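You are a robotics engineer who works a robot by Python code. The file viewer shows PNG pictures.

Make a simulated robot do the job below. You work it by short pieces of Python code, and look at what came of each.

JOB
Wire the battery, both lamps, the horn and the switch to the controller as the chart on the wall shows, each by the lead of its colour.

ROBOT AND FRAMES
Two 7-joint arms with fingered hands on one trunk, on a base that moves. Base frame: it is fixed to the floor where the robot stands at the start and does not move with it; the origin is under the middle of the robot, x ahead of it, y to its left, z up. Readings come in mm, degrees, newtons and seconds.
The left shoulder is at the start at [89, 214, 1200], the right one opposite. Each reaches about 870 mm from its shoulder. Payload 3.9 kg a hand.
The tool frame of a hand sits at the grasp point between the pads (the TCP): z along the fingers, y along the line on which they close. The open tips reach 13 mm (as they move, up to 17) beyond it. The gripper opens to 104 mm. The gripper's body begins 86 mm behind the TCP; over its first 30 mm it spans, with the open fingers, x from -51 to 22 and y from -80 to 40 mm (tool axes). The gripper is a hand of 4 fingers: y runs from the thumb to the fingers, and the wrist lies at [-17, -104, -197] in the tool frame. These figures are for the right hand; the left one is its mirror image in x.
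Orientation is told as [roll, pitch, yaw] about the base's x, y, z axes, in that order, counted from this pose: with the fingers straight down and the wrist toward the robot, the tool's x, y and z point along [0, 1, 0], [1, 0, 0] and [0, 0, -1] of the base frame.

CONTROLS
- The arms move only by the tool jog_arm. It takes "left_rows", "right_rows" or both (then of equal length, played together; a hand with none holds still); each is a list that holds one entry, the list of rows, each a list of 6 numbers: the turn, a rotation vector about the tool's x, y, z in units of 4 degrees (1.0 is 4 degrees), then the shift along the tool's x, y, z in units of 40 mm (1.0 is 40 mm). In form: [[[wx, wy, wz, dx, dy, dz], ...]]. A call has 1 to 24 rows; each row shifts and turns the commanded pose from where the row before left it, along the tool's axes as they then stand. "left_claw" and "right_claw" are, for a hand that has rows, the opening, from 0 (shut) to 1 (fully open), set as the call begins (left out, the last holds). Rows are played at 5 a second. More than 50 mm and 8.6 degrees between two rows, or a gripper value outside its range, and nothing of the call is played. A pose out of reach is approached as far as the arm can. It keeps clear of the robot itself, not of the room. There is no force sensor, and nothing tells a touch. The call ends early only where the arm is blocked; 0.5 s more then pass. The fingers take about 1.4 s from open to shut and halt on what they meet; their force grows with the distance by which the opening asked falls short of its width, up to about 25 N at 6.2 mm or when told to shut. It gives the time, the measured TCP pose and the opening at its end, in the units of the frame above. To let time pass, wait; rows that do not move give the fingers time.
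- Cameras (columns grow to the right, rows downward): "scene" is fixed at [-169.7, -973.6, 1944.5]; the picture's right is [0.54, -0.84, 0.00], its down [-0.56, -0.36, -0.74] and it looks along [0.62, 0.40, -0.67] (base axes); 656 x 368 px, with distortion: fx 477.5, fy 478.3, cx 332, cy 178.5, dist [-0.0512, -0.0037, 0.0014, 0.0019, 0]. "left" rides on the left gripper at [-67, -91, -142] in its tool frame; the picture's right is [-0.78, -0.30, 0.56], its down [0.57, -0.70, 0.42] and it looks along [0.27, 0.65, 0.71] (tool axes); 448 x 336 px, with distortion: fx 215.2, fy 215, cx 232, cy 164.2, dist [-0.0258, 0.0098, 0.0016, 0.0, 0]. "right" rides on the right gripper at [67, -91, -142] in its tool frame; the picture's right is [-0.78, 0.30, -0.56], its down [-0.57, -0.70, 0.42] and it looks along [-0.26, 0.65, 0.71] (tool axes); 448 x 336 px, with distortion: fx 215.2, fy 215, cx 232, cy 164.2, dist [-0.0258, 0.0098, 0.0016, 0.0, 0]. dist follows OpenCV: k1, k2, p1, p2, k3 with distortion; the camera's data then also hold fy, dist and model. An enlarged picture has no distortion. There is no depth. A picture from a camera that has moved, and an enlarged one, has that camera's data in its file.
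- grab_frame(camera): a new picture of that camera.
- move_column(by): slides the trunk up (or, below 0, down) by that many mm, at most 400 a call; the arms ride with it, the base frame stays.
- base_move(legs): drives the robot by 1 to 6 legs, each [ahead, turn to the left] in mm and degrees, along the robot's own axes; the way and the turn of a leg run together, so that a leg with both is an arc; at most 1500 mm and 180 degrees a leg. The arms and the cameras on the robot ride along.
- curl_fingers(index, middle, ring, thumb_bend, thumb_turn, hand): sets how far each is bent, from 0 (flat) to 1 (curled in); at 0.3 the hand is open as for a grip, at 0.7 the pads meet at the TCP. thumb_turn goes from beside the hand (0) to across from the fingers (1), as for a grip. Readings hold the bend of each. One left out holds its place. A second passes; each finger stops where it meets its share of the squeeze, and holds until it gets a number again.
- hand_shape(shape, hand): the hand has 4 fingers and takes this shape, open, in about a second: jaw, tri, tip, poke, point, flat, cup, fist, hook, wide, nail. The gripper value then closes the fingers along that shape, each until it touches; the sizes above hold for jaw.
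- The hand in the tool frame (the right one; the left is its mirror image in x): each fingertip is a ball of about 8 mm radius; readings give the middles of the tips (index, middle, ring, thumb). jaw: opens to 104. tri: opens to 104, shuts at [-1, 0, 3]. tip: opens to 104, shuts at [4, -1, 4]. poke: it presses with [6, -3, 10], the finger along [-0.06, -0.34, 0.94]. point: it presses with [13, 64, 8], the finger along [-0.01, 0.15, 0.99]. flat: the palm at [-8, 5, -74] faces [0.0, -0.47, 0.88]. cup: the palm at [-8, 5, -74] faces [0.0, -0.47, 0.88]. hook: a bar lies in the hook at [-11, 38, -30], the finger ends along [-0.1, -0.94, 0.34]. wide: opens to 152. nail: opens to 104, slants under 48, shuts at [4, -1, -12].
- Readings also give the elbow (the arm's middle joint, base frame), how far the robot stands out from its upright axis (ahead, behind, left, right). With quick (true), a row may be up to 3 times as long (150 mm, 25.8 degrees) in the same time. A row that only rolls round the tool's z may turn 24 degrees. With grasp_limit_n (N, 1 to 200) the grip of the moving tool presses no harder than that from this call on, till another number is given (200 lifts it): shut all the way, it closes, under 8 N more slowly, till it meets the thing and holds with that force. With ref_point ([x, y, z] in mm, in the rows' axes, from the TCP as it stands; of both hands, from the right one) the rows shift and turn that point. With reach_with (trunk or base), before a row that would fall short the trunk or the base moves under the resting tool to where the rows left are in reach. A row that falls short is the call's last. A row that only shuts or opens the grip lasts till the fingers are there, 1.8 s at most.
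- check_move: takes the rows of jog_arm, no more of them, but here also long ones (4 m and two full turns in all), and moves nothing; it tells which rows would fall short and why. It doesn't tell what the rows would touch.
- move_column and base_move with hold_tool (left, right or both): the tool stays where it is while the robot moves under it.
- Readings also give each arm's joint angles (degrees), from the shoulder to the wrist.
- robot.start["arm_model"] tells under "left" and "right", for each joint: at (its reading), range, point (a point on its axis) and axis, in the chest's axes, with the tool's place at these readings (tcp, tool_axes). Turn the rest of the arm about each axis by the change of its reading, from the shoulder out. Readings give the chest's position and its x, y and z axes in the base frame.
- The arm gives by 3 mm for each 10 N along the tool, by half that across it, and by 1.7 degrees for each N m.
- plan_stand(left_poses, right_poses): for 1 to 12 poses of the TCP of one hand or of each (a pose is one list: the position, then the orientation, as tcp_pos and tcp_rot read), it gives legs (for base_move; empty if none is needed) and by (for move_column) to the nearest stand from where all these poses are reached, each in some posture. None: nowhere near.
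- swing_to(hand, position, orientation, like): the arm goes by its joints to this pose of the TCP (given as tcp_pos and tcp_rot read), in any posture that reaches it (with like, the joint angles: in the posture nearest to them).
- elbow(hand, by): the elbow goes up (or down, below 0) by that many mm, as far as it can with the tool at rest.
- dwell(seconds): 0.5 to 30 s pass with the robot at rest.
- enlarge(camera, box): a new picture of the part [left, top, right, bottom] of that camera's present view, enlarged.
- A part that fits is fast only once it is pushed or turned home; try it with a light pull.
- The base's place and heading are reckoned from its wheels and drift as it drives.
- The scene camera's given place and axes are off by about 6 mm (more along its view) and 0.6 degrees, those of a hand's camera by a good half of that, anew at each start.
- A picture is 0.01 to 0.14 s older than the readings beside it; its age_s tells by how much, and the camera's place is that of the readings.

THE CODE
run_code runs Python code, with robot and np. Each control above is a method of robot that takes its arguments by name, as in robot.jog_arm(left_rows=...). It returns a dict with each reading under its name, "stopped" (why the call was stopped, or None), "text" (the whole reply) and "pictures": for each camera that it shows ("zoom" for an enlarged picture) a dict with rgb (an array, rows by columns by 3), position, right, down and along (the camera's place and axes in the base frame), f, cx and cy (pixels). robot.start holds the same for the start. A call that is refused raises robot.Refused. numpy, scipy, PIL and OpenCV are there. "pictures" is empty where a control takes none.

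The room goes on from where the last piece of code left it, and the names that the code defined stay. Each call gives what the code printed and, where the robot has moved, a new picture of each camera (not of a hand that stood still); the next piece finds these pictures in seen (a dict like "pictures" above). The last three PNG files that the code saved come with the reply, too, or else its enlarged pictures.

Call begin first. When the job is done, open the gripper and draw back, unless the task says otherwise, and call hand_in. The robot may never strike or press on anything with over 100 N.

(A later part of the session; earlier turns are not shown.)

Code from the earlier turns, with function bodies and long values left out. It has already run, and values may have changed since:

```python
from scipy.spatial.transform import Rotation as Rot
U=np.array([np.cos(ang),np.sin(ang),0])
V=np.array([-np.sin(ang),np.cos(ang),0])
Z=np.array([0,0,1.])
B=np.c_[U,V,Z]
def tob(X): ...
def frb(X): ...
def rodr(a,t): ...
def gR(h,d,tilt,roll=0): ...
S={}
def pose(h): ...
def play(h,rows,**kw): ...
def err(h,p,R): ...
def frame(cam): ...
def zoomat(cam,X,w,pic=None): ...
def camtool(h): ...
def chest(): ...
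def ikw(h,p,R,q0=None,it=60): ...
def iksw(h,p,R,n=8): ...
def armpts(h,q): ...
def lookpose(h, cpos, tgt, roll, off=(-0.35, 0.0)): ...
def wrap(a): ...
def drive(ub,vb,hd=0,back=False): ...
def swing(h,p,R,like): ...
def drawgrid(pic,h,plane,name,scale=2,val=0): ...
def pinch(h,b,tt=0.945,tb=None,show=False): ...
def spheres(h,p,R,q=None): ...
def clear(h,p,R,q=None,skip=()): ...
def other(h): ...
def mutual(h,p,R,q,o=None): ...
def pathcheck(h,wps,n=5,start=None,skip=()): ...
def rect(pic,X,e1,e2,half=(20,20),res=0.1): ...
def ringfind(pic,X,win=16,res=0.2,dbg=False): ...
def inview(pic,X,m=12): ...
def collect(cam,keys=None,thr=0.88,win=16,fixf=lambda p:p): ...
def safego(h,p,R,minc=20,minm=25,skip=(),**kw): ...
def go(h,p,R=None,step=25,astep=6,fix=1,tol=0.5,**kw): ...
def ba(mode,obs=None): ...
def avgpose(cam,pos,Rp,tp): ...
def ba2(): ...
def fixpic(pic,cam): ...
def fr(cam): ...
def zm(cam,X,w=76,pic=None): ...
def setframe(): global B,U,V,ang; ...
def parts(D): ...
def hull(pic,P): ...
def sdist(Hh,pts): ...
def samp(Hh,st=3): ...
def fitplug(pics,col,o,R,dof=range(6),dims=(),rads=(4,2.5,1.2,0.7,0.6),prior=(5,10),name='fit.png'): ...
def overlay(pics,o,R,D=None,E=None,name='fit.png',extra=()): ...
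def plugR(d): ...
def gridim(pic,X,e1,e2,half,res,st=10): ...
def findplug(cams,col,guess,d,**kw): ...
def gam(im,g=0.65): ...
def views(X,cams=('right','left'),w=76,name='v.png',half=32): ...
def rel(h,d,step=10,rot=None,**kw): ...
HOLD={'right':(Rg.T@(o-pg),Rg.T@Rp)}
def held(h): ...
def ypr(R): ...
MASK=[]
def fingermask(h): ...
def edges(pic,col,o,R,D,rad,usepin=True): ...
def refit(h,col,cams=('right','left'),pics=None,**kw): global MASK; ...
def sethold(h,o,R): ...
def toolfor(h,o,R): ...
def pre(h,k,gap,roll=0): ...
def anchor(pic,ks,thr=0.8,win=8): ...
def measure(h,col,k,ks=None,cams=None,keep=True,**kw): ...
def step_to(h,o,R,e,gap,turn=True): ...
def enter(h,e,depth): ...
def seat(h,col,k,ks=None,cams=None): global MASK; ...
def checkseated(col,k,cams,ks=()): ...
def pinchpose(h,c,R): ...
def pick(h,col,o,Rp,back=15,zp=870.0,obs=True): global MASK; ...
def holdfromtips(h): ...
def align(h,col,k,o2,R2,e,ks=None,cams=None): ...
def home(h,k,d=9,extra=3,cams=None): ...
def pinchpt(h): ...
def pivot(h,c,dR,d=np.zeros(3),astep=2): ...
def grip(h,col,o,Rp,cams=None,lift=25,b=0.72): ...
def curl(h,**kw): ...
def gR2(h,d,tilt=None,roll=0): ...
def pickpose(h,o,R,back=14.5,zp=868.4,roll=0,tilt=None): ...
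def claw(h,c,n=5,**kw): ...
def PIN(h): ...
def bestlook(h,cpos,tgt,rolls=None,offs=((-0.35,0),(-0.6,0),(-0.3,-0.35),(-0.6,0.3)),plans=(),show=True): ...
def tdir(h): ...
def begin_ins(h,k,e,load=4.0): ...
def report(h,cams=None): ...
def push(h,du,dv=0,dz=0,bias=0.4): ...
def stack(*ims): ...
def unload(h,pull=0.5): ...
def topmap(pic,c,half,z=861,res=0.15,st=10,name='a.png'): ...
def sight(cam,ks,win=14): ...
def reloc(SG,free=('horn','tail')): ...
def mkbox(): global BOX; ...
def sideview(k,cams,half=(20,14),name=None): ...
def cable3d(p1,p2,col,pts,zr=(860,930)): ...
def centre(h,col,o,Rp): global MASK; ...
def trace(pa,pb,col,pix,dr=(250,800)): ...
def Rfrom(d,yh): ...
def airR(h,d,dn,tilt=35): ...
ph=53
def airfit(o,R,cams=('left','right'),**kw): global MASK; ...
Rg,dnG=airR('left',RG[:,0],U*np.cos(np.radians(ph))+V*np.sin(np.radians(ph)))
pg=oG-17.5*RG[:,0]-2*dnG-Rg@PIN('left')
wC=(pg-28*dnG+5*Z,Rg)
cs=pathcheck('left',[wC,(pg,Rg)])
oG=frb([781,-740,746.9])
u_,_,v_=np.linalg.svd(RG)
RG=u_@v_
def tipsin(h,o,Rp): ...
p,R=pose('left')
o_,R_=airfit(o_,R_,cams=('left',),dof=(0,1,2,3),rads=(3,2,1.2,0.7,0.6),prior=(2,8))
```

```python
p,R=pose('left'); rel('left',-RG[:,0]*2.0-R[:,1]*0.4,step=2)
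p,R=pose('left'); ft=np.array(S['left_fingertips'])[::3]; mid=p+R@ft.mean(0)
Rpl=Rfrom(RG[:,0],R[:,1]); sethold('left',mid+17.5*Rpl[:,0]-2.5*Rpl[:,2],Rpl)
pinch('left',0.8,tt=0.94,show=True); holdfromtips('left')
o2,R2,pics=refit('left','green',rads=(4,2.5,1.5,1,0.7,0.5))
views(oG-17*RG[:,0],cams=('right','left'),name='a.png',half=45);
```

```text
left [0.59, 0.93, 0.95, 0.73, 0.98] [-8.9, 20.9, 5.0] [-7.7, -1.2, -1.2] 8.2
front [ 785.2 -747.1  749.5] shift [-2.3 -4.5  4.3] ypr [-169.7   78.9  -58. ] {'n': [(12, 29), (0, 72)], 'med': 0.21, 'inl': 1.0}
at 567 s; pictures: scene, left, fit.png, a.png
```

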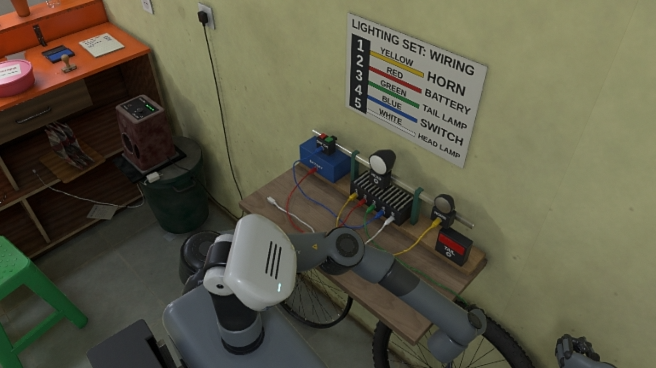

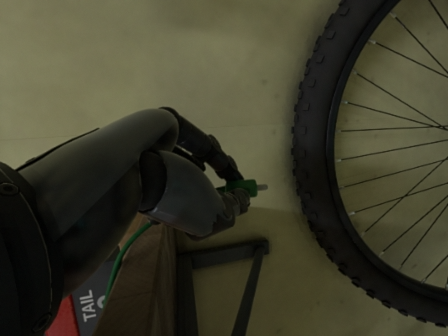

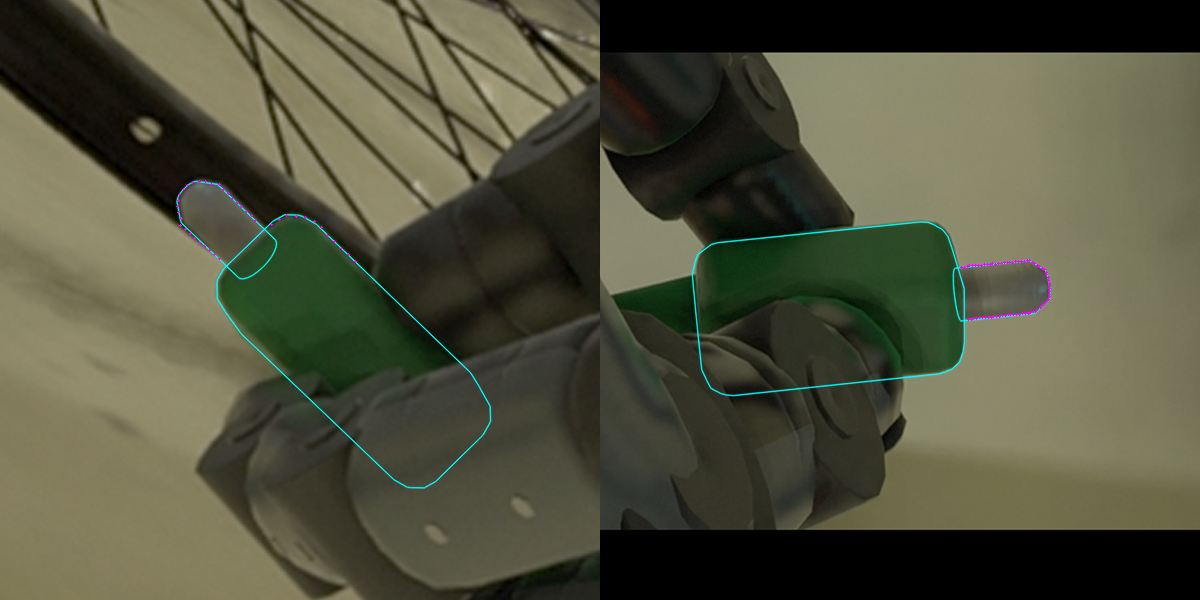

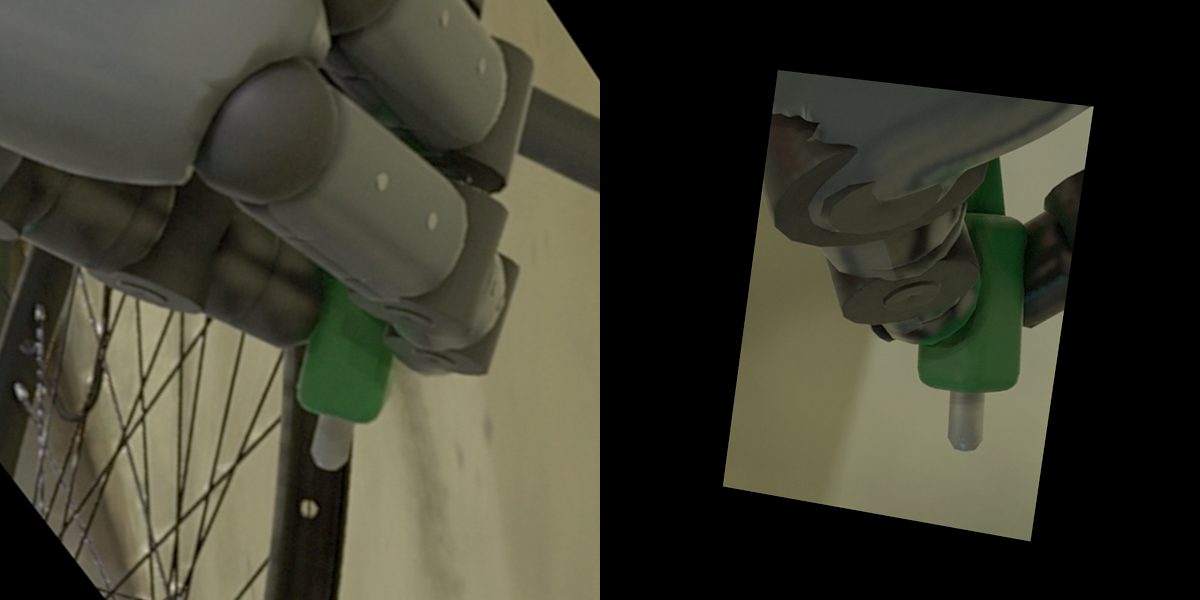

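```python
sethold('left',o2,R2); p,R=pose('left'); print('hold',HOLD['left'][0],Rot.from_matrix(HOLD['left'][1].T@(gR('left',U,35).T@plugR(U))).as_rotvec(degrees=True))
RT=gR('left',U,35,15); print('thumb dir',tob(RT[:,1]),'z',tob(RT[:,2]))
rv=Rot.from_matrix(R.T@RT).as_rotvec(); Ri=lambda t:R@Rot.from_rotvec(rv*t).as_matrix()
W1=(p+frb([-20,-22,100]),R); W2=pinchpose('left',[710,-750,950],Ri(0.2)); W3=pinchpose('left',[660,-715,965],Ri(0.62)); W4=pinchpose('left',[680,-670,930],Ri(1))
for c in pathcheck('left',[W1,W2,W3,W4],n=8): print(c)
def yclear(h,p,R,pts):
    P=spheres(h,p,R);d=np.linalg.norm(P[:,None,:3]-pts[None],axis=2)-P[:,None,3];i=np.unravel_index(d.argmin(),d.shape);return round(float(d.min()),1),i
YP=np.array([frb(a) for a in [(830,-577.5,1005),(815,-577.5,1005),(805,-576.7,1006),(790,-574,1003),(773,-572,995),(756,-570,983),(742,-565,970),(725,-555,950),(710,-535,925),(700,-510,900),(692,-480,880)]])
for ro in (-15,0,10,15,20,25):
    Rt=gR('left',U,35,ro); print(ro,tob(Rt[:,2]),[yclear('left',*pinchpose('left',[u,-627.7,904],Rt),YP)[0] for u in (720,760,790,824)],pathcheck('left',[pinchpose('left',[824,-627.7,904],Rt)],n=6,start=(*W4,[100,30,-110,90,-110,85,0]))[0])
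```

```text
hold [-21.4   5.9  10.9] [16.5  0.  12. ]
thumb dir [-0.   1.   0.3] z [ 0.6  0.2 -0.8]
{'err': 0.0, 'marg': 18, 'clear': (17.0, 0, 1), 'mut': 119.3, 'q': array([ 106.,   -0., -114.,   59., -124.,   67., -124.])}
{'err': 0.0, 'marg': 23, 'clear': (30.9, 0, 0), 'mut': 119.8, 'q': array([ 120.,    3., -112.,   75., -116.,   83.,  -95.])}
{'err': 0.0, 'marg': 16, 'clear': (82.2, 0, 0), 'mut': 133.3, 'q': array([ 126.,   -3., -117.,   75.,  -95.,   99.,  -42.])}
{'err': 0.0, 'marg': 13, 'clear': (58.6, 0, 0), 'mut': 132.9, 'q': array([ 115.,    0., -119.,   67.,  -86.,  101.,    1.])}
-15 [ 0.6 -0.2 -0.8] [26.7, 14.6, -4.4, 6.9] {'err': 0.0, 'marg': 15, 'clear': (7.3, 1, 4), 'mut': 164.5, 'q': array([  99.,   25., -105.,   66., -104.,   78.,   -4.])}
0 [ 0.6 -0.  -0.8] [27.9, 19.7, 12.2, 12.2] {'err': 0.0, 'marg': 13, 'clear': (7.3, 1, 4), 'mut': 156.5, 'q': array([ 100.,   14., -110.,   54., -104.,   88.,  -10.])}
10 [ 0.6  0.1 -0.8] [33.3, 20.5, 24.3, 21.9] {'err': 0.0, 'marg': 12, 'clear': (7.3, 1, 4), 'mut': 142.5, 'q': array([  99.,    6., -113.,   46., -106.,   94.,  -16.])}
15 [ 0.6  0.2 -0.8] [36.8, 22.5, 25.3, 28.3] {'err': 0.0, 'marg': 12, 'clear': (7.3, 1, 4), 'mut': 133.8, 'q': array([  98.,    3., -114.,   41., -108.,   97.,  -19.])}
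20 [ 0.6  0.3 -0.8] [40.9, 25.5, 26.5, 35.1] {'err': 0.0, 'marg': 11, 'clear': (7.3, 1, 4), 'mut': 125.4, 'q': array([  96.,   -1., -115.,   35., -111.,   99.,  -23.])}
25 [ 0.6  0.3 -0.7] [45.2, 29.2, 28.6, 35.6] {'err': 0.0, 'marg': 11, 'clear': (7.3, 1, 4), 'mut': 117.8, 'q': array([  94.,   -6., -115.,   29., -115.,  102.,  -28.])}
at 567 s; pictures: none, as the robot has not moved
```

```python
RT=gR('left',U,35,8); rv=Rot.from_matrix(R.T@RT).as_rotvec()
W2=pinchpose('left',[710,-750,950],Ri(0.2)); W3=pinchpose('left',[660,-705,965],Ri(0.62)); W4=pinchpose('left',[690,-655,930],Ri(1))
go('left',*W1,step=12,fix=0); print(S['left_fingertips'][::3],S['left_joint angles'])
go('left',*W2,step=15,fix=0); print(S['left_fingertips'][::3],S['left_joint angles'])
views(held('left')[0],cams=('right','scene'),w=150,name='a.png',half=130);
```

```text
[[-8.9, 20.9, 5.0], [-7.3, -1.1, -1.0]] [94.8, 5.0, -98.7, 62.1, -140.8, 74.3, -130.7]
[[-8.9, 20.9, 5.0], [-7.3, -1.1, -1.0]] [102.2, 10.8, -92.1, 78.1, -138.7, 96.4, -105.4]
at 571 s; pictures: scene, left, a.png
```

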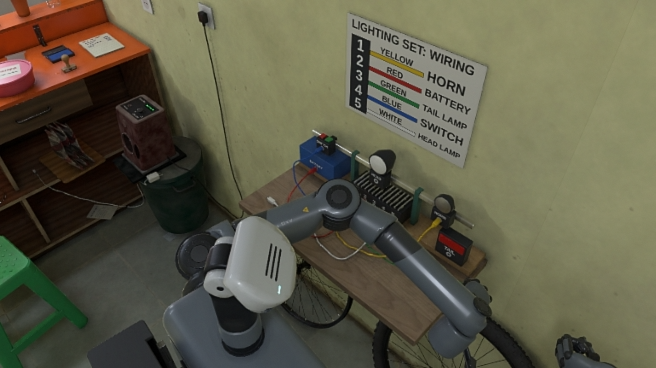

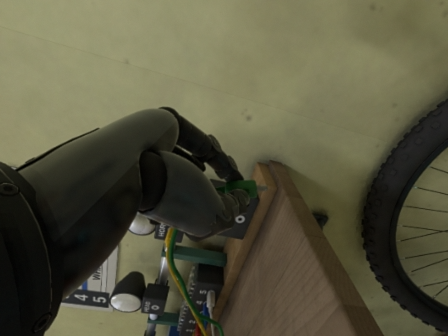

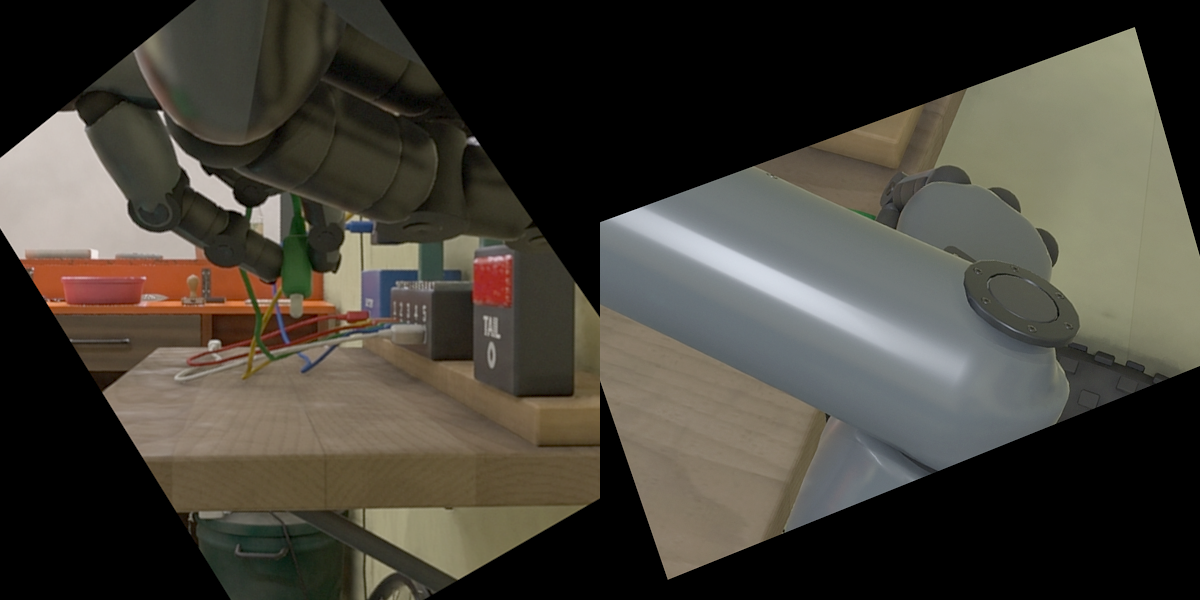

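```python
W3=pinchpose('left',[680,-695,935],Ri(0.58)); W4=pinchpose('left',[705,-655,915],Ri(1))
cs=pathcheck('left',[W3,W4],n=8); print(cs,yclear('left',*W3,YP),yclear('left',*W4,YP))
go('left',*W3,step=15,fix=0); print(S['left_fingertips'][::3],S['left_joint angles'])
views(held('left')[0],cams=('right','scene'),w=150,name='b.png',half=130)
go('left',*W4,step=15,fix=0); print(S['left_fingertips'][::3],S['left_joint angles'])
views(held('left')[0],cams=('right','scene'),w=150,name='a.png',half=130);
```

```text
[{'err': 0.0, 'marg': 20, 'clear': (59.2, 0, 0), 'mut': 147.3, 'q': array([ 121.,    2., -117.,   78., -101.,   95.,  -43.])}, {'err': 0.0, 'marg': 18, 'clear': (45.5, 0, 0), 'mut': 138.1, 'q': array([ 112.,    7., -116.,   71.,  -91.,   96.,    3.])}] (114.1, (np.int64(10), np.int64(6))) (63.6, (np.int64(6), np.int64(7)))
[[-8.9, 20.9, 5.0], [-7.3, -1.1, -1.0]] [107.6, 8.3, -102.9, 80.0, -119.9, 108.6, -47.2]
[[-8.9, 20.9, 5.0], [-7.3, -1.1, -1.0]] [100.3, 12.3, -101.8, 71.8, -108.1, 106.8, 1.8]
at 576 s; pictures: scene, left, b.png, a.png
```

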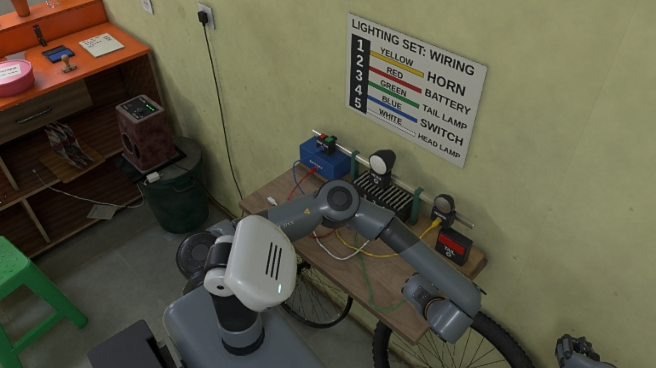

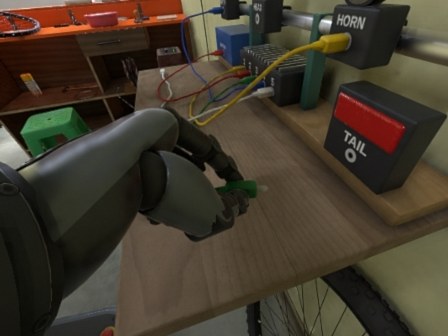

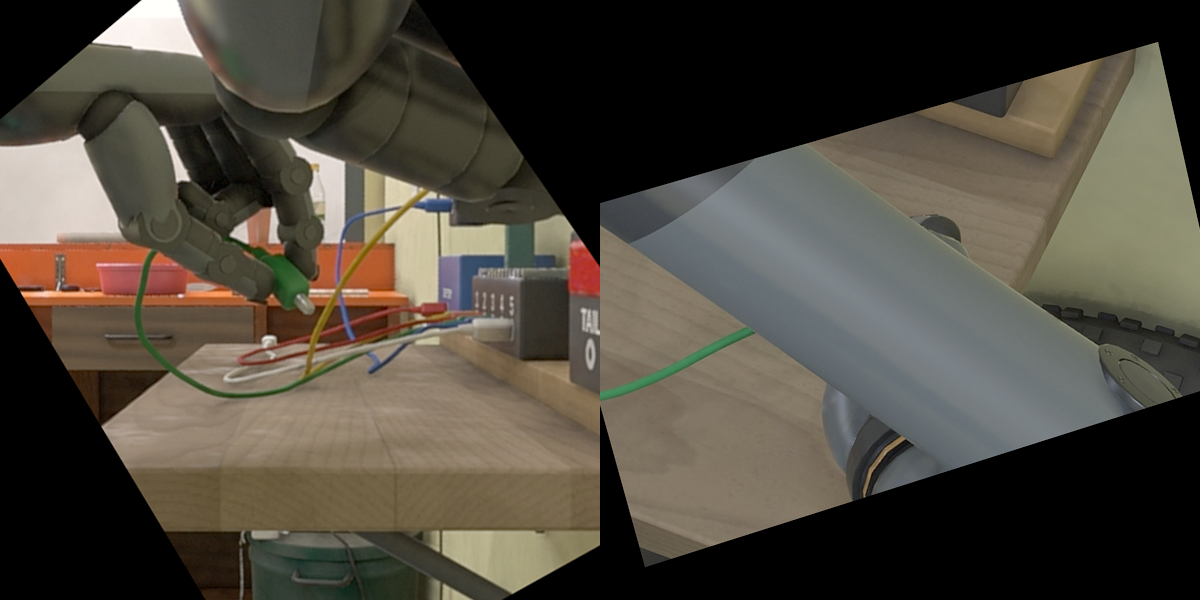

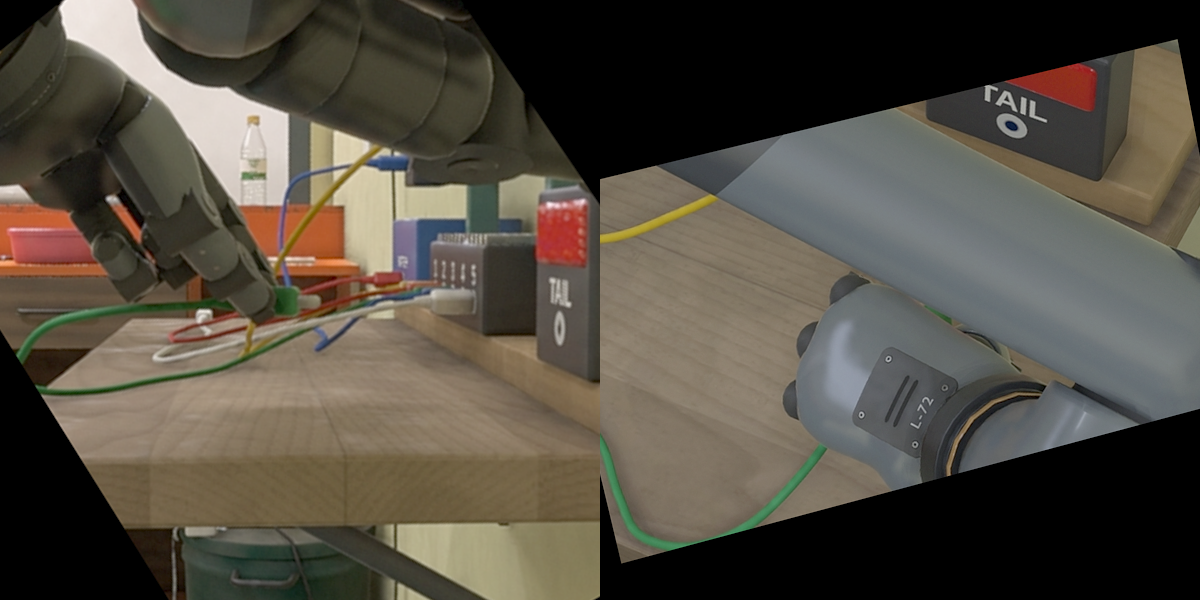

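```python
lp=bestlook('right',frb([705,-1060,990]),frb([790,-635,890]))
print(pathcheck('right',[lp])); safego('right',*lp)
o2,R2,pics=refit('left','green',rads=(4,2.5,1.5,1,0.7,0.5)); sethold('left',o2,R2)
p,R=pose('left'); ft=np.array(S['left_fingertips'])[::3]; print((p+ft@R.T-o2)@R2)
```

```text
look right (-120, (-0.3, -0.35), 135.0, 96.2, 48, 20)
[{'err': 0.0, 'marg': 37, 'clear': (135.0, 5, 0), 'mut': 96.2, 'q': array([ 36.,  64., -39.,  70., -18.,  66.,  -4.])}]
front [ 721.1 -650.   917.1] shift [ 0.7 -1.  -1.3] ypr [-15.6   0.8  -6. ] {'n': [(26, 32), (53, 62)], 'med': 0.2, 'inl': 0.93}
[[-17.9  12.1   2. ]
 [-16.6 -10.7   0.7]]
at 577 s; pictures: scene, right, fit.png
```

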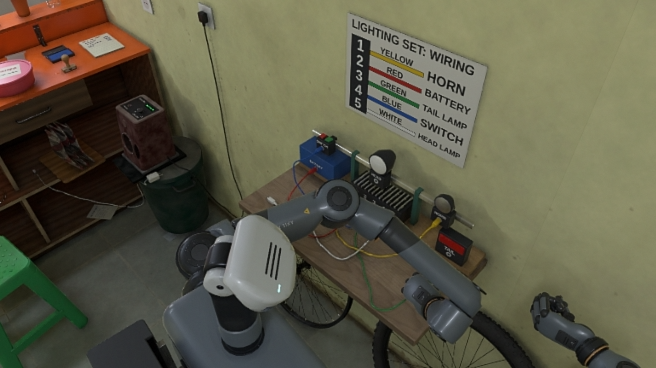

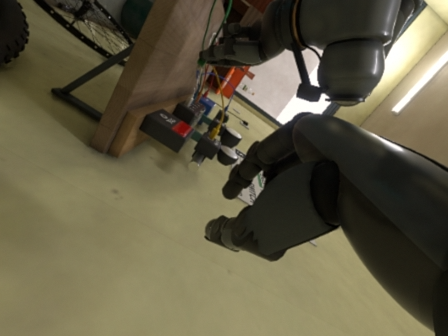

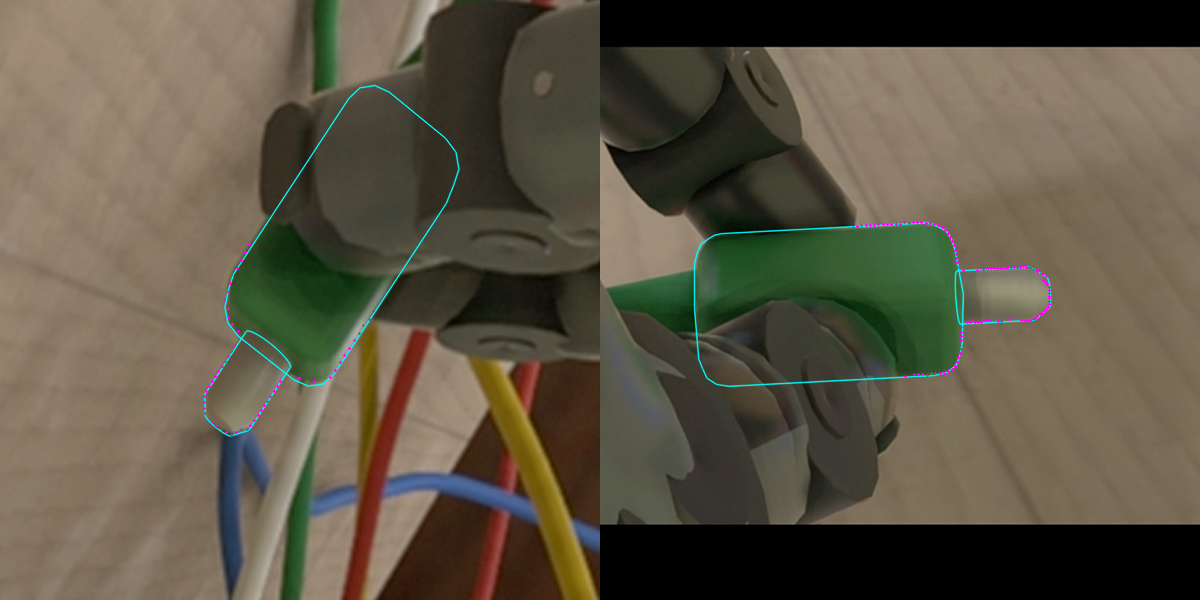

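```python
dG=frb([np.cos(np.radians(-24)),np.sin(np.radians(-24)),0]); Rl=rodr(dG,np.radians(-3))@plugR(dG)
wa=toolfor('left',frb([755,-640,890]),Rl); wb=toolfor('left',frb([755,-640,870]),Rl)
cs=pathcheck('left',[wa,wb]); print(cs,yclear('left',*wa,YP))
go('left',*wa,step=12,fix=0); go('left',*wb,step=5,fix=0)
print(S['left_joint angles'],tob(pinchpt('left')),tob(held('left')[0]))
views(held('left')[0]-14*dG,cams=('right','left'),name='a.png');
```

```text
[{'err': 0.0, 'marg': 17, 'clear': (17.8, 0, 0), 'mut': 96.0, 'q': array([ 107.,   10., -117.,   72., -103.,   92.,   -0.])}, {'err': 0.0, 'marg': 23, 'clear': (-2.2, 0, 0), 'mut': 102.5, 'q': array([ 104.,    8., -117.,   70., -105.,   92.,    0.])}] (38.1, (np.int64(6), np.int64(7)))
[97.1, 11.5, -108.0, 70.8, -115.7, 98.7, -1.5] [ 738.7 -633.1  872.5] [ 754.1 -640.7  871.2]
at 580 s; pictures: scene, left, a.png
```

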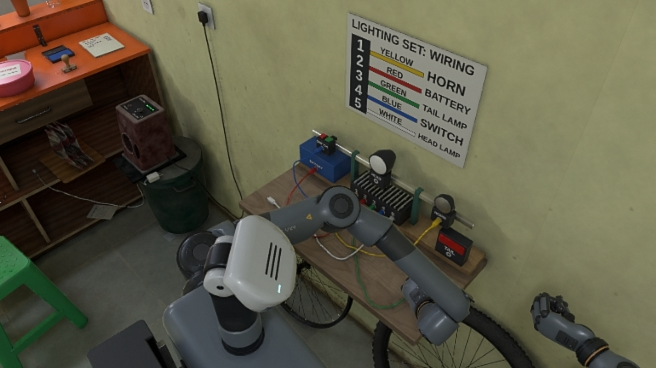

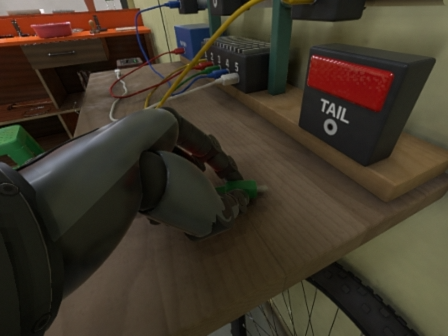

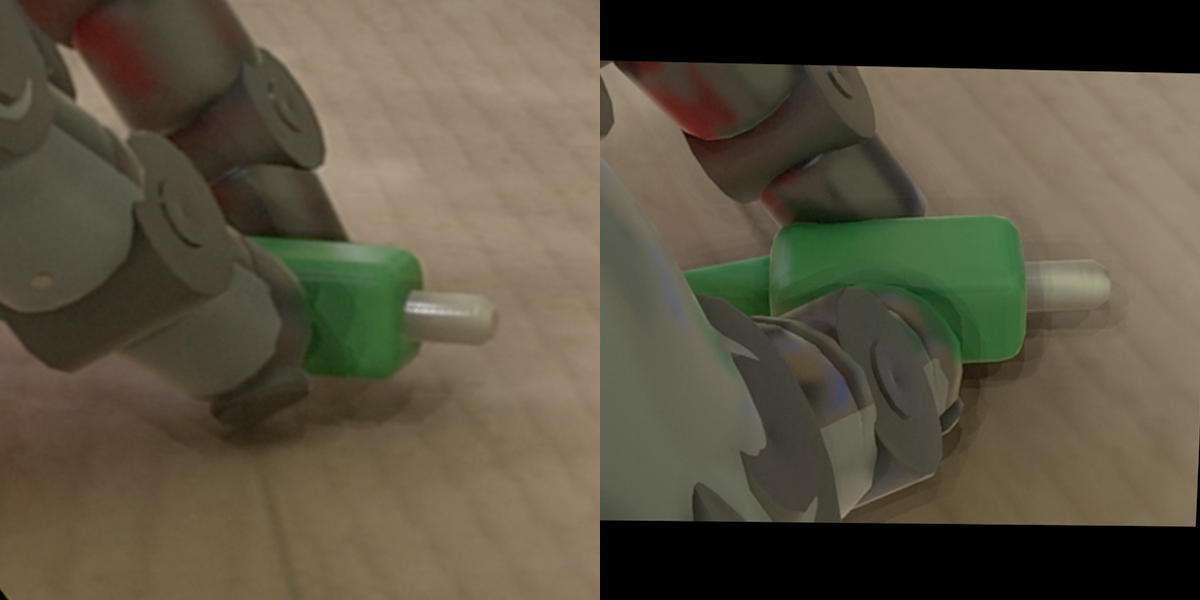

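```python
rel('left',-1.2*Z,step=2)
pinch('left',0.54,tb=0.67,tt=0.94,show=True)
views(frb([742,-634,866]),cams=('right','left'),name='a.png')
rel('left',frb([-8,0,35]),step=8); pinch('left',0.60,tt=0.93); pinch('left',0.638,tb=0.637,tt=0.94,show=True)
rel('left',frb([-25,8,30]),step=15)
pl=zm('left',frb([745,-635,862]),120); topmap(pl,(745,-635),(60,60),res=0.15,st=10,name='b.png')
```

```text
left [0.55, 0.93, 0.95, 0.59, 0.95] [-8.9, 25.2, 4.8] [-8.4, -22.4, 2.9] 33.1
left [0.63, 0.93, 0.95, 0.64, 0.96] [-8.1, 17.9, 4.0] [-7.8, -18.6, 4.1] 20.7
at 586 s; pictures: scene, left, a.png, b.png
```

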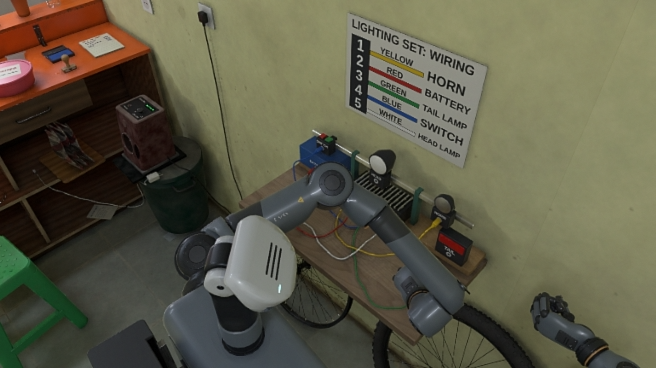

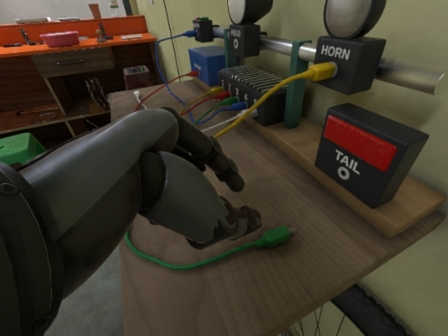

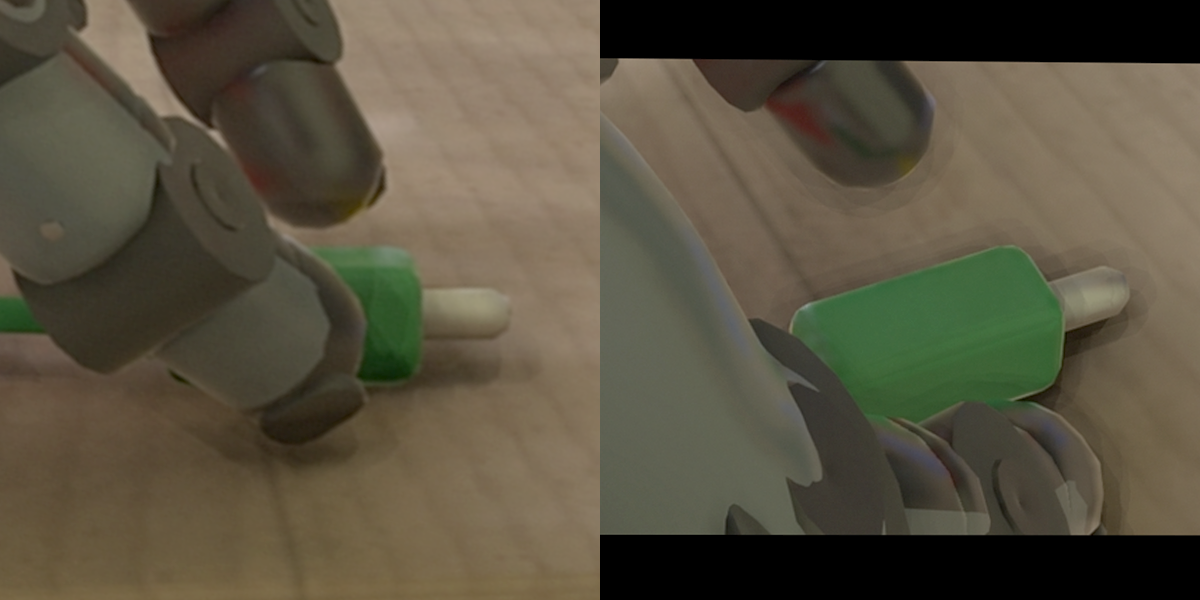

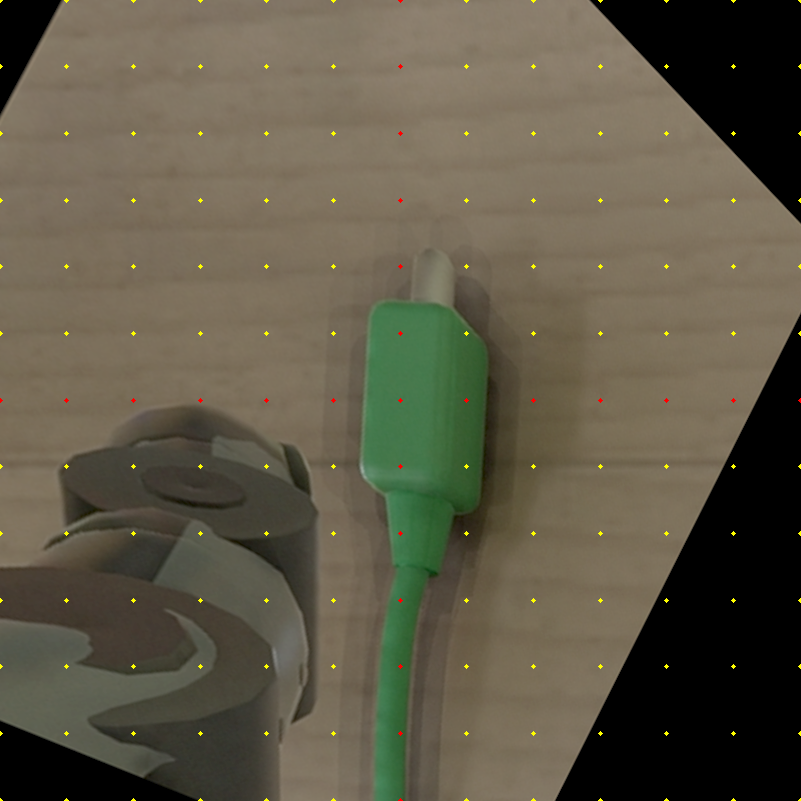

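```python
oG,RG=findplug(['left'],'green',(742,-641),frb([1,-0.05,0]))
pp,Rp=pickpose('left',oG,RG,17.5,870); print(yclear('left',pp+30*Z,Rp,YP))
go('left',pp+45*Z-15*U,Rp,step=15,fix=0)
oG,RG=pick('left','green',oG,RG,back=17.5,zp=869.5)
oG,RG,T=centre('left','green',oG,RG); print(S['left_joint angles'])
views(oG-17*RG[:,0],name='a.png');
```

```text
green front [ 755.2 -641.8  865.2] ypr [-3.4  0.   0. ] {'n': [(111, 44)], 'med': 0.27, 'inl': 0.99}
(30.1, (np.int64(6), np.int64(7)))
[{'err': 0.0, 'marg': 23, 'clear': (31.4, 0, 4), 'mut': 124.5, 'q': array([ 107.,   16., -113.,   75., -100.,   89.,    3.])}, {'err': 0.0, 'marg': 26, 'clear': (1.4, 0, 4), 'mut': 123.4, 'q': array([ 103.,   14., -113.,   73., -102.,   88.,    5.])}]
refit [ 754.7 -642.7  865.2] [-3.8  0.   0. ] {'n': [(37, 62)], 'med': 0.3, 'inl': 0.96} move [  0.5   0.7 -14. ]
down [0.6 1.7 1.3]
tips in plug frame [[-17.   19.    5.6]
 [-17.  -17.5   5.4]] mid [-17.    0.8   5.5] {'n': [(49, 65)], 'med': 0.33, 'inl': 0.96}
[98.5, 16.8, -106.9, 74.0, -109.5, 92.7, 4.1]
at 589 s; pictures: scene, left, fit.png, a.png
```

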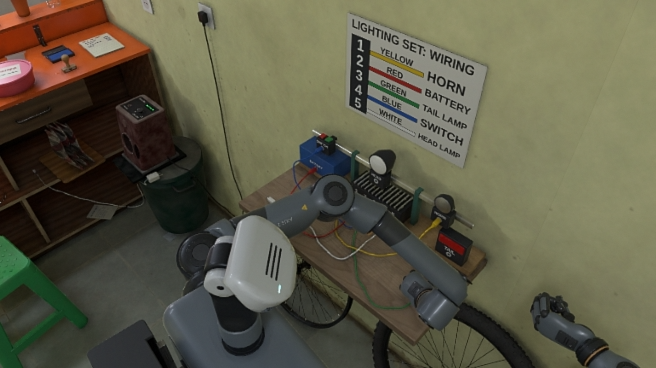

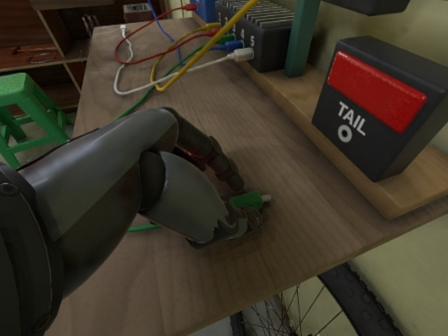

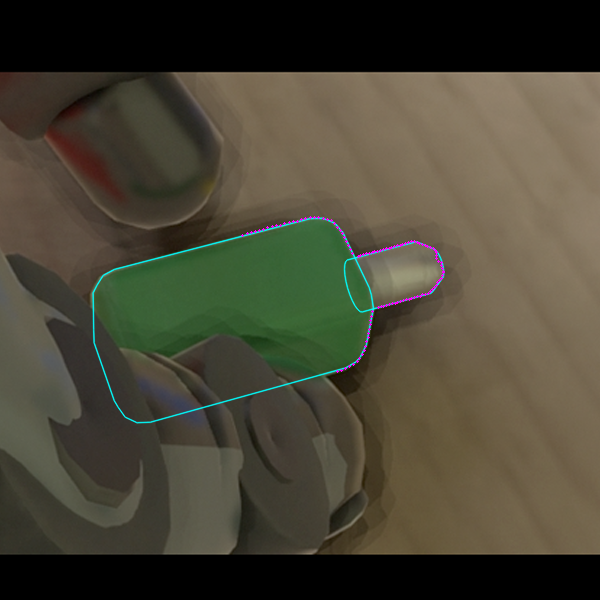

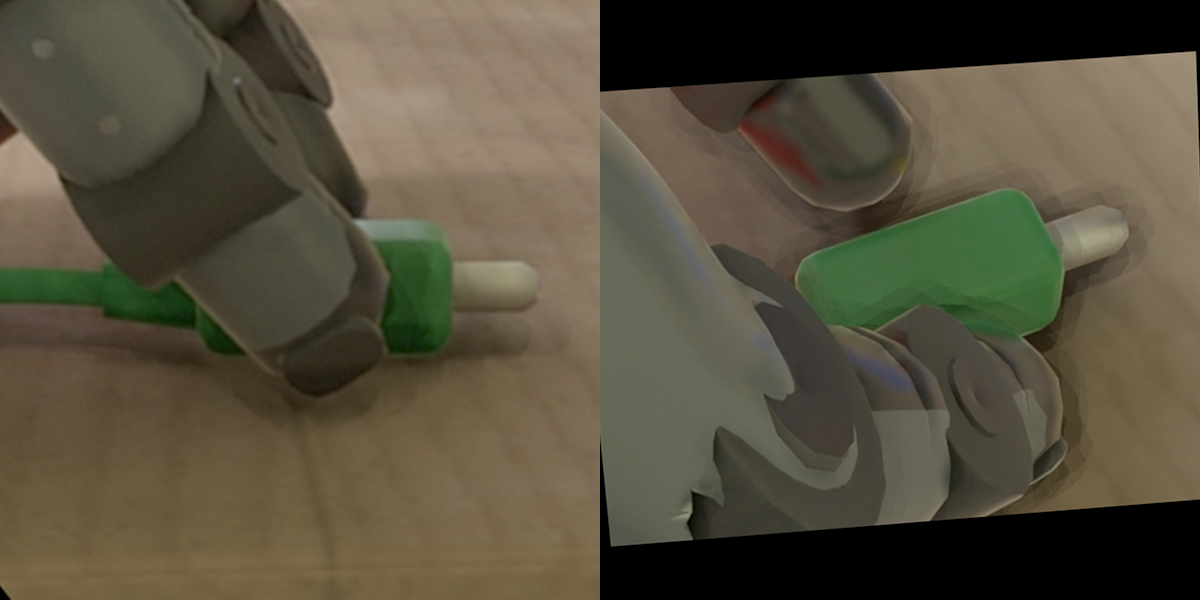

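```python
rel('left',-RG[:,1]*0.8-Z*0.7-0.3*RG[:,0],step=2)
oG,RG,T=centre('left','green',oG,RG)
sethold('left',oG,RG)
pinch('left',0.8,tt=0.94,show=True); holdfromtips('left')
rel('left',22*Z,step=6); print(S['left_fingertips'][::3],S['left_finger_gap'])
o2,R2,pics=refit('left','green',rads=(4,2.5,1.5,1,0.7,0.5))
p,R=pose('left'); ft=np.array(S['left_fingertips'])[::3]; print((p+ft@R.T-o2)@R2)
```

```text
tips in plug frame [[-18.3  18.9   5. ]
 [-18.2 -18.1   6.4]] mid [-18.3   0.4   5.7] {'n': [(53, 65)], 'med': 0.35, 'inl': 0.93}
left [0.71, 0.93, 0.95, 0.68, 0.97] [-7.2, 7.7, 2.2] [-5.5, -16.2, 3.6] 9.7
[[-6.9, 7.3, 0.9], [-5.7, -16.8, 5.4]] 9.7
front [ 753.  -644.5  888.3] shift [-3.1  0.9  0.5] ypr [-0.8  1.7 16.3] {'n': [(20, 32), (47, 58)], 'med': 0.14, 'inl': 0.98}
[[-17.6  12.2   2.6]
 [-17.  -12.2   5.2]]
at 593 s; pictures: scene, left, fit.png
```

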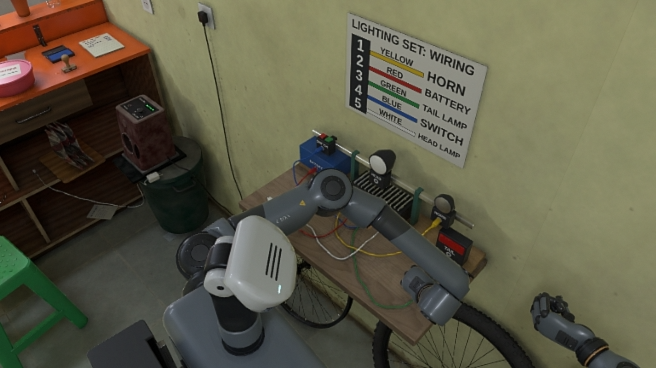

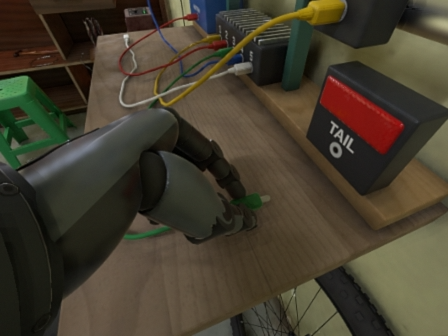

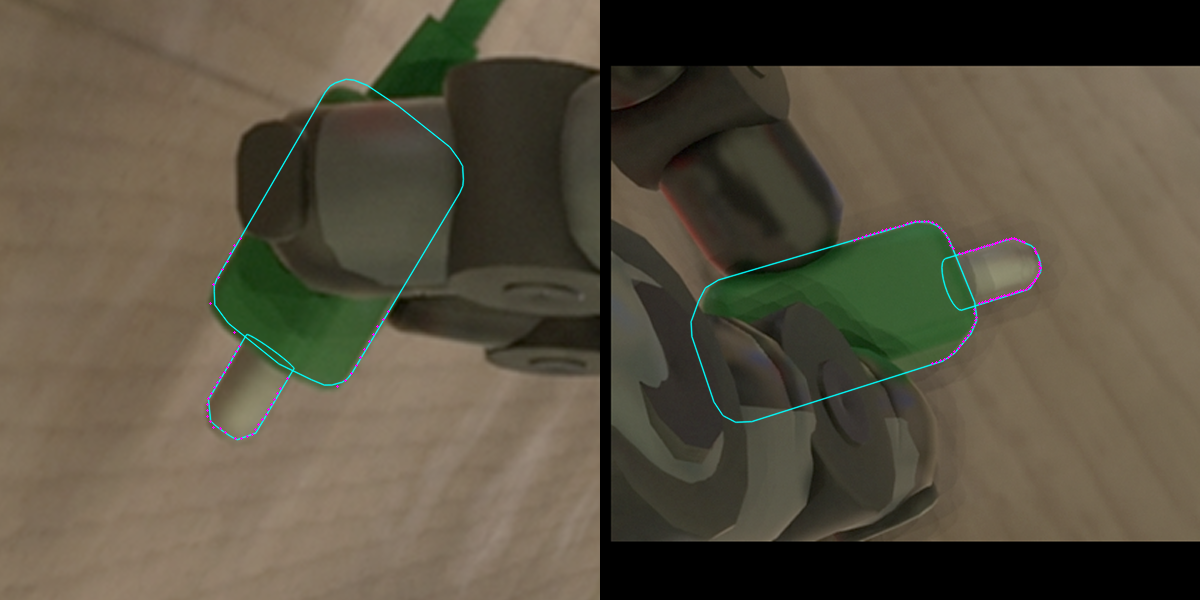

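```python
rel('left',-20*Z,step=6)
pinch('left',0.62,tb=0.61,tt=0.94,show=True)
rel('left',14*Z,step=6); pinch('left',0.60,tt=0.93); pinch('left',0.638,tb=0.637,tt=0.94,show=True); rel('left',frb([-15,0,35]),step=15)
oG,RG=findplug(['left'],'green',(741,-644),frb([1,-0.03,0]))
oG,RG=pick('left','green',oG,RG,back=17.5,zp=869.8)
oG,RG,T=centre('left','green',oG,RG)
views(oG-17*RG[:,0],name='a.png');
```

```text
left [0.62, 0.93, 0.95, 0.59, 0.96] [-7.9, 18.3, 4.0] [-8.5, -22.9, 3.0] 26.2
left [0.63, 0.93, 0.95, 0.62, 0.96] [-7.9, 16.9, 4.1] [-8.2, -19.2, 2.9] 21.0
green front [ 756.6 -644.5  865.2] ypr [2. 0. 0.] {'n': [(81, 51)], 'med': 0.21, 'inl': 0.96}
[{'err': 0.0, 'marg': 23, 'clear': (31.7, 0, 4), 'mut': 110.4, 'q': array([ 106.,   13., -113.,   70.,  -96.,   92.,    4.])}, {'err': 0.0, 'marg': 24, 'clear': (1.7, 0, 4), 'mut': 110.8, 'q': array([ 102.,   11., -113.,   67.,  -99.,   91.,    5.])}]
refit [ 755.6 -645.7  865.2] [1.3 0.  0. ] {'n': [(38, 64)], 'med': 0.19, 'inl': 0.96} move [ -0.9   0.2 -13.7]
down [0.3 0.5 1.2]
tips in plug frame [[-16.2  17.2   5.5]
 [-16.3 -18.9   6.7]] mid [-16.2  -0.8   6.1] {'n': [(42, 66)], 'med': 0.31, 'inl': 0.96}
at 601 s; pictures: scene, left, fit.png, a.png
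```

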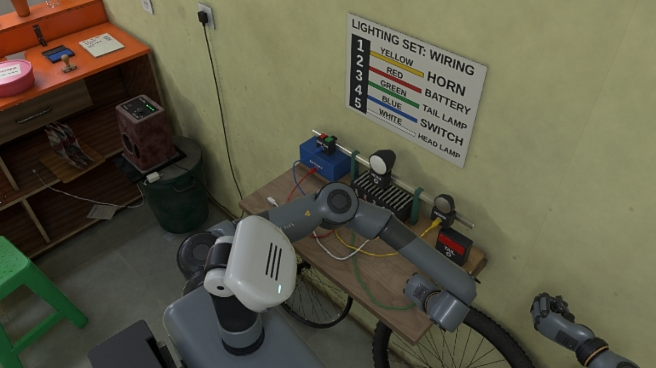

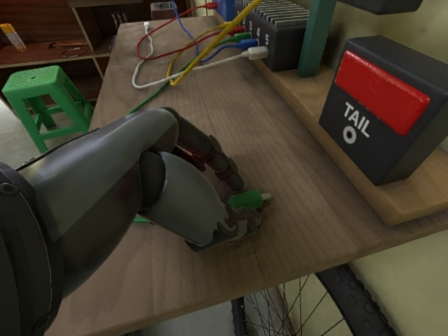

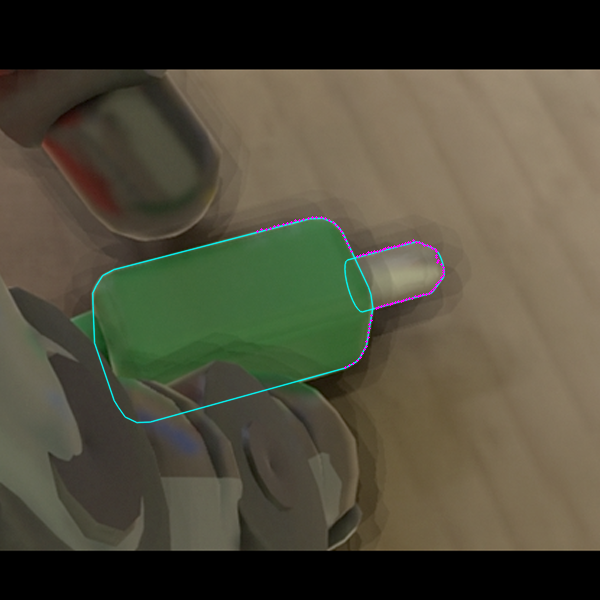

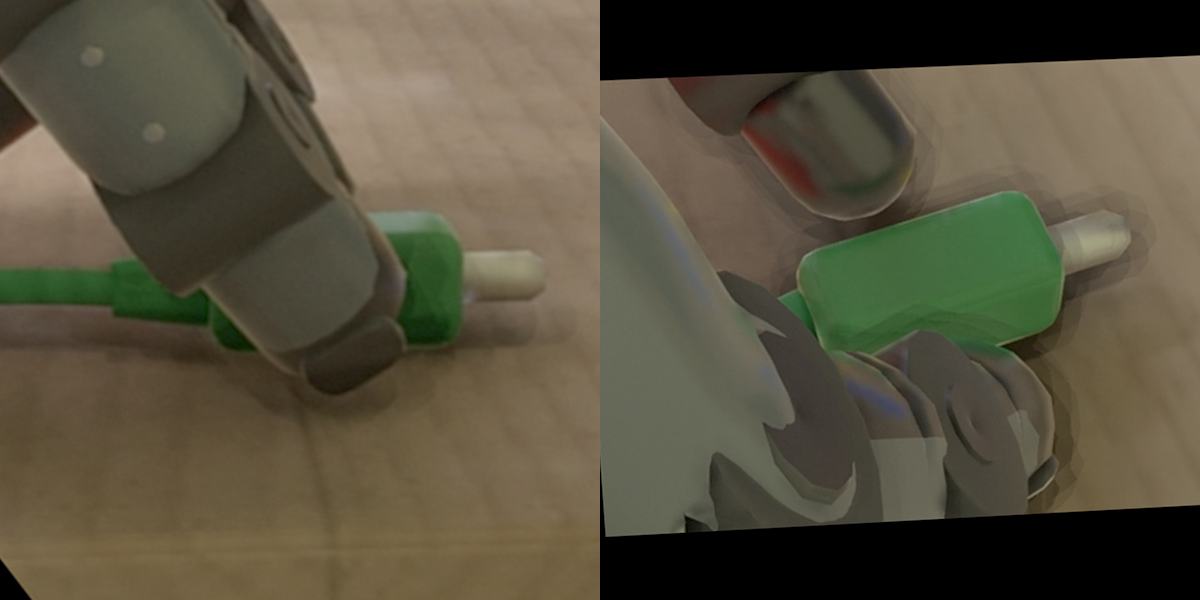

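```python
rel('left',-Z*1.4-1.2*RG[:,0]+0.2*RG[:,1],step=2)
oG,RG,T=centre('left','green',oG,RG)
views(oG-17*RG[:,0],name='a.png')
sethold('left',oG,RG)
pinch('left',0.8,tt=0.94,show=True); holdfromtips('left')
rel('left',22*Z,step=6); print(S['left_fingertips'][::3],S['left_finger_gap'])
o2,R2,pics=refit('left','green',rads=(4,2.5,1.5,1,0.7,0.5))
p,R=pose('left'); ft=np.array(S['left_fingertips'])[::3]; print((p+ft@R.T-o2)@R2)
```

```text
tips in plug frame [[-18.4  16.5   5.2]
 [-17.1 -19.    5.6]] mid [-17.7  -1.3   5.4] {'n': [(48, 65)], 'med': 0.37, 'inl': 0.97}
left [0.71, 0.93, 0.95, 0.68, 0.97] [-7.6, 8.4, 1.5] [-7.5, -15.4, 4.3] 9.0
[[-7.6, 8.4, 1.5], [-7.5, -15.4, 4.3]] 9.0
front [ 753.3 -648.7  890.8] shift [-2.6  0.3  6.1] ypr [ 6.2  1.8 12. ] {'n': [(4, 17), (50, 63)], 'med': 0.19, 'inl': 0.97}
[[-16.4  12.1  -2. ]
 [-16.5 -11.7   0.6]]
at 605 s; pictures: scene, left, a.png, fit.png
```

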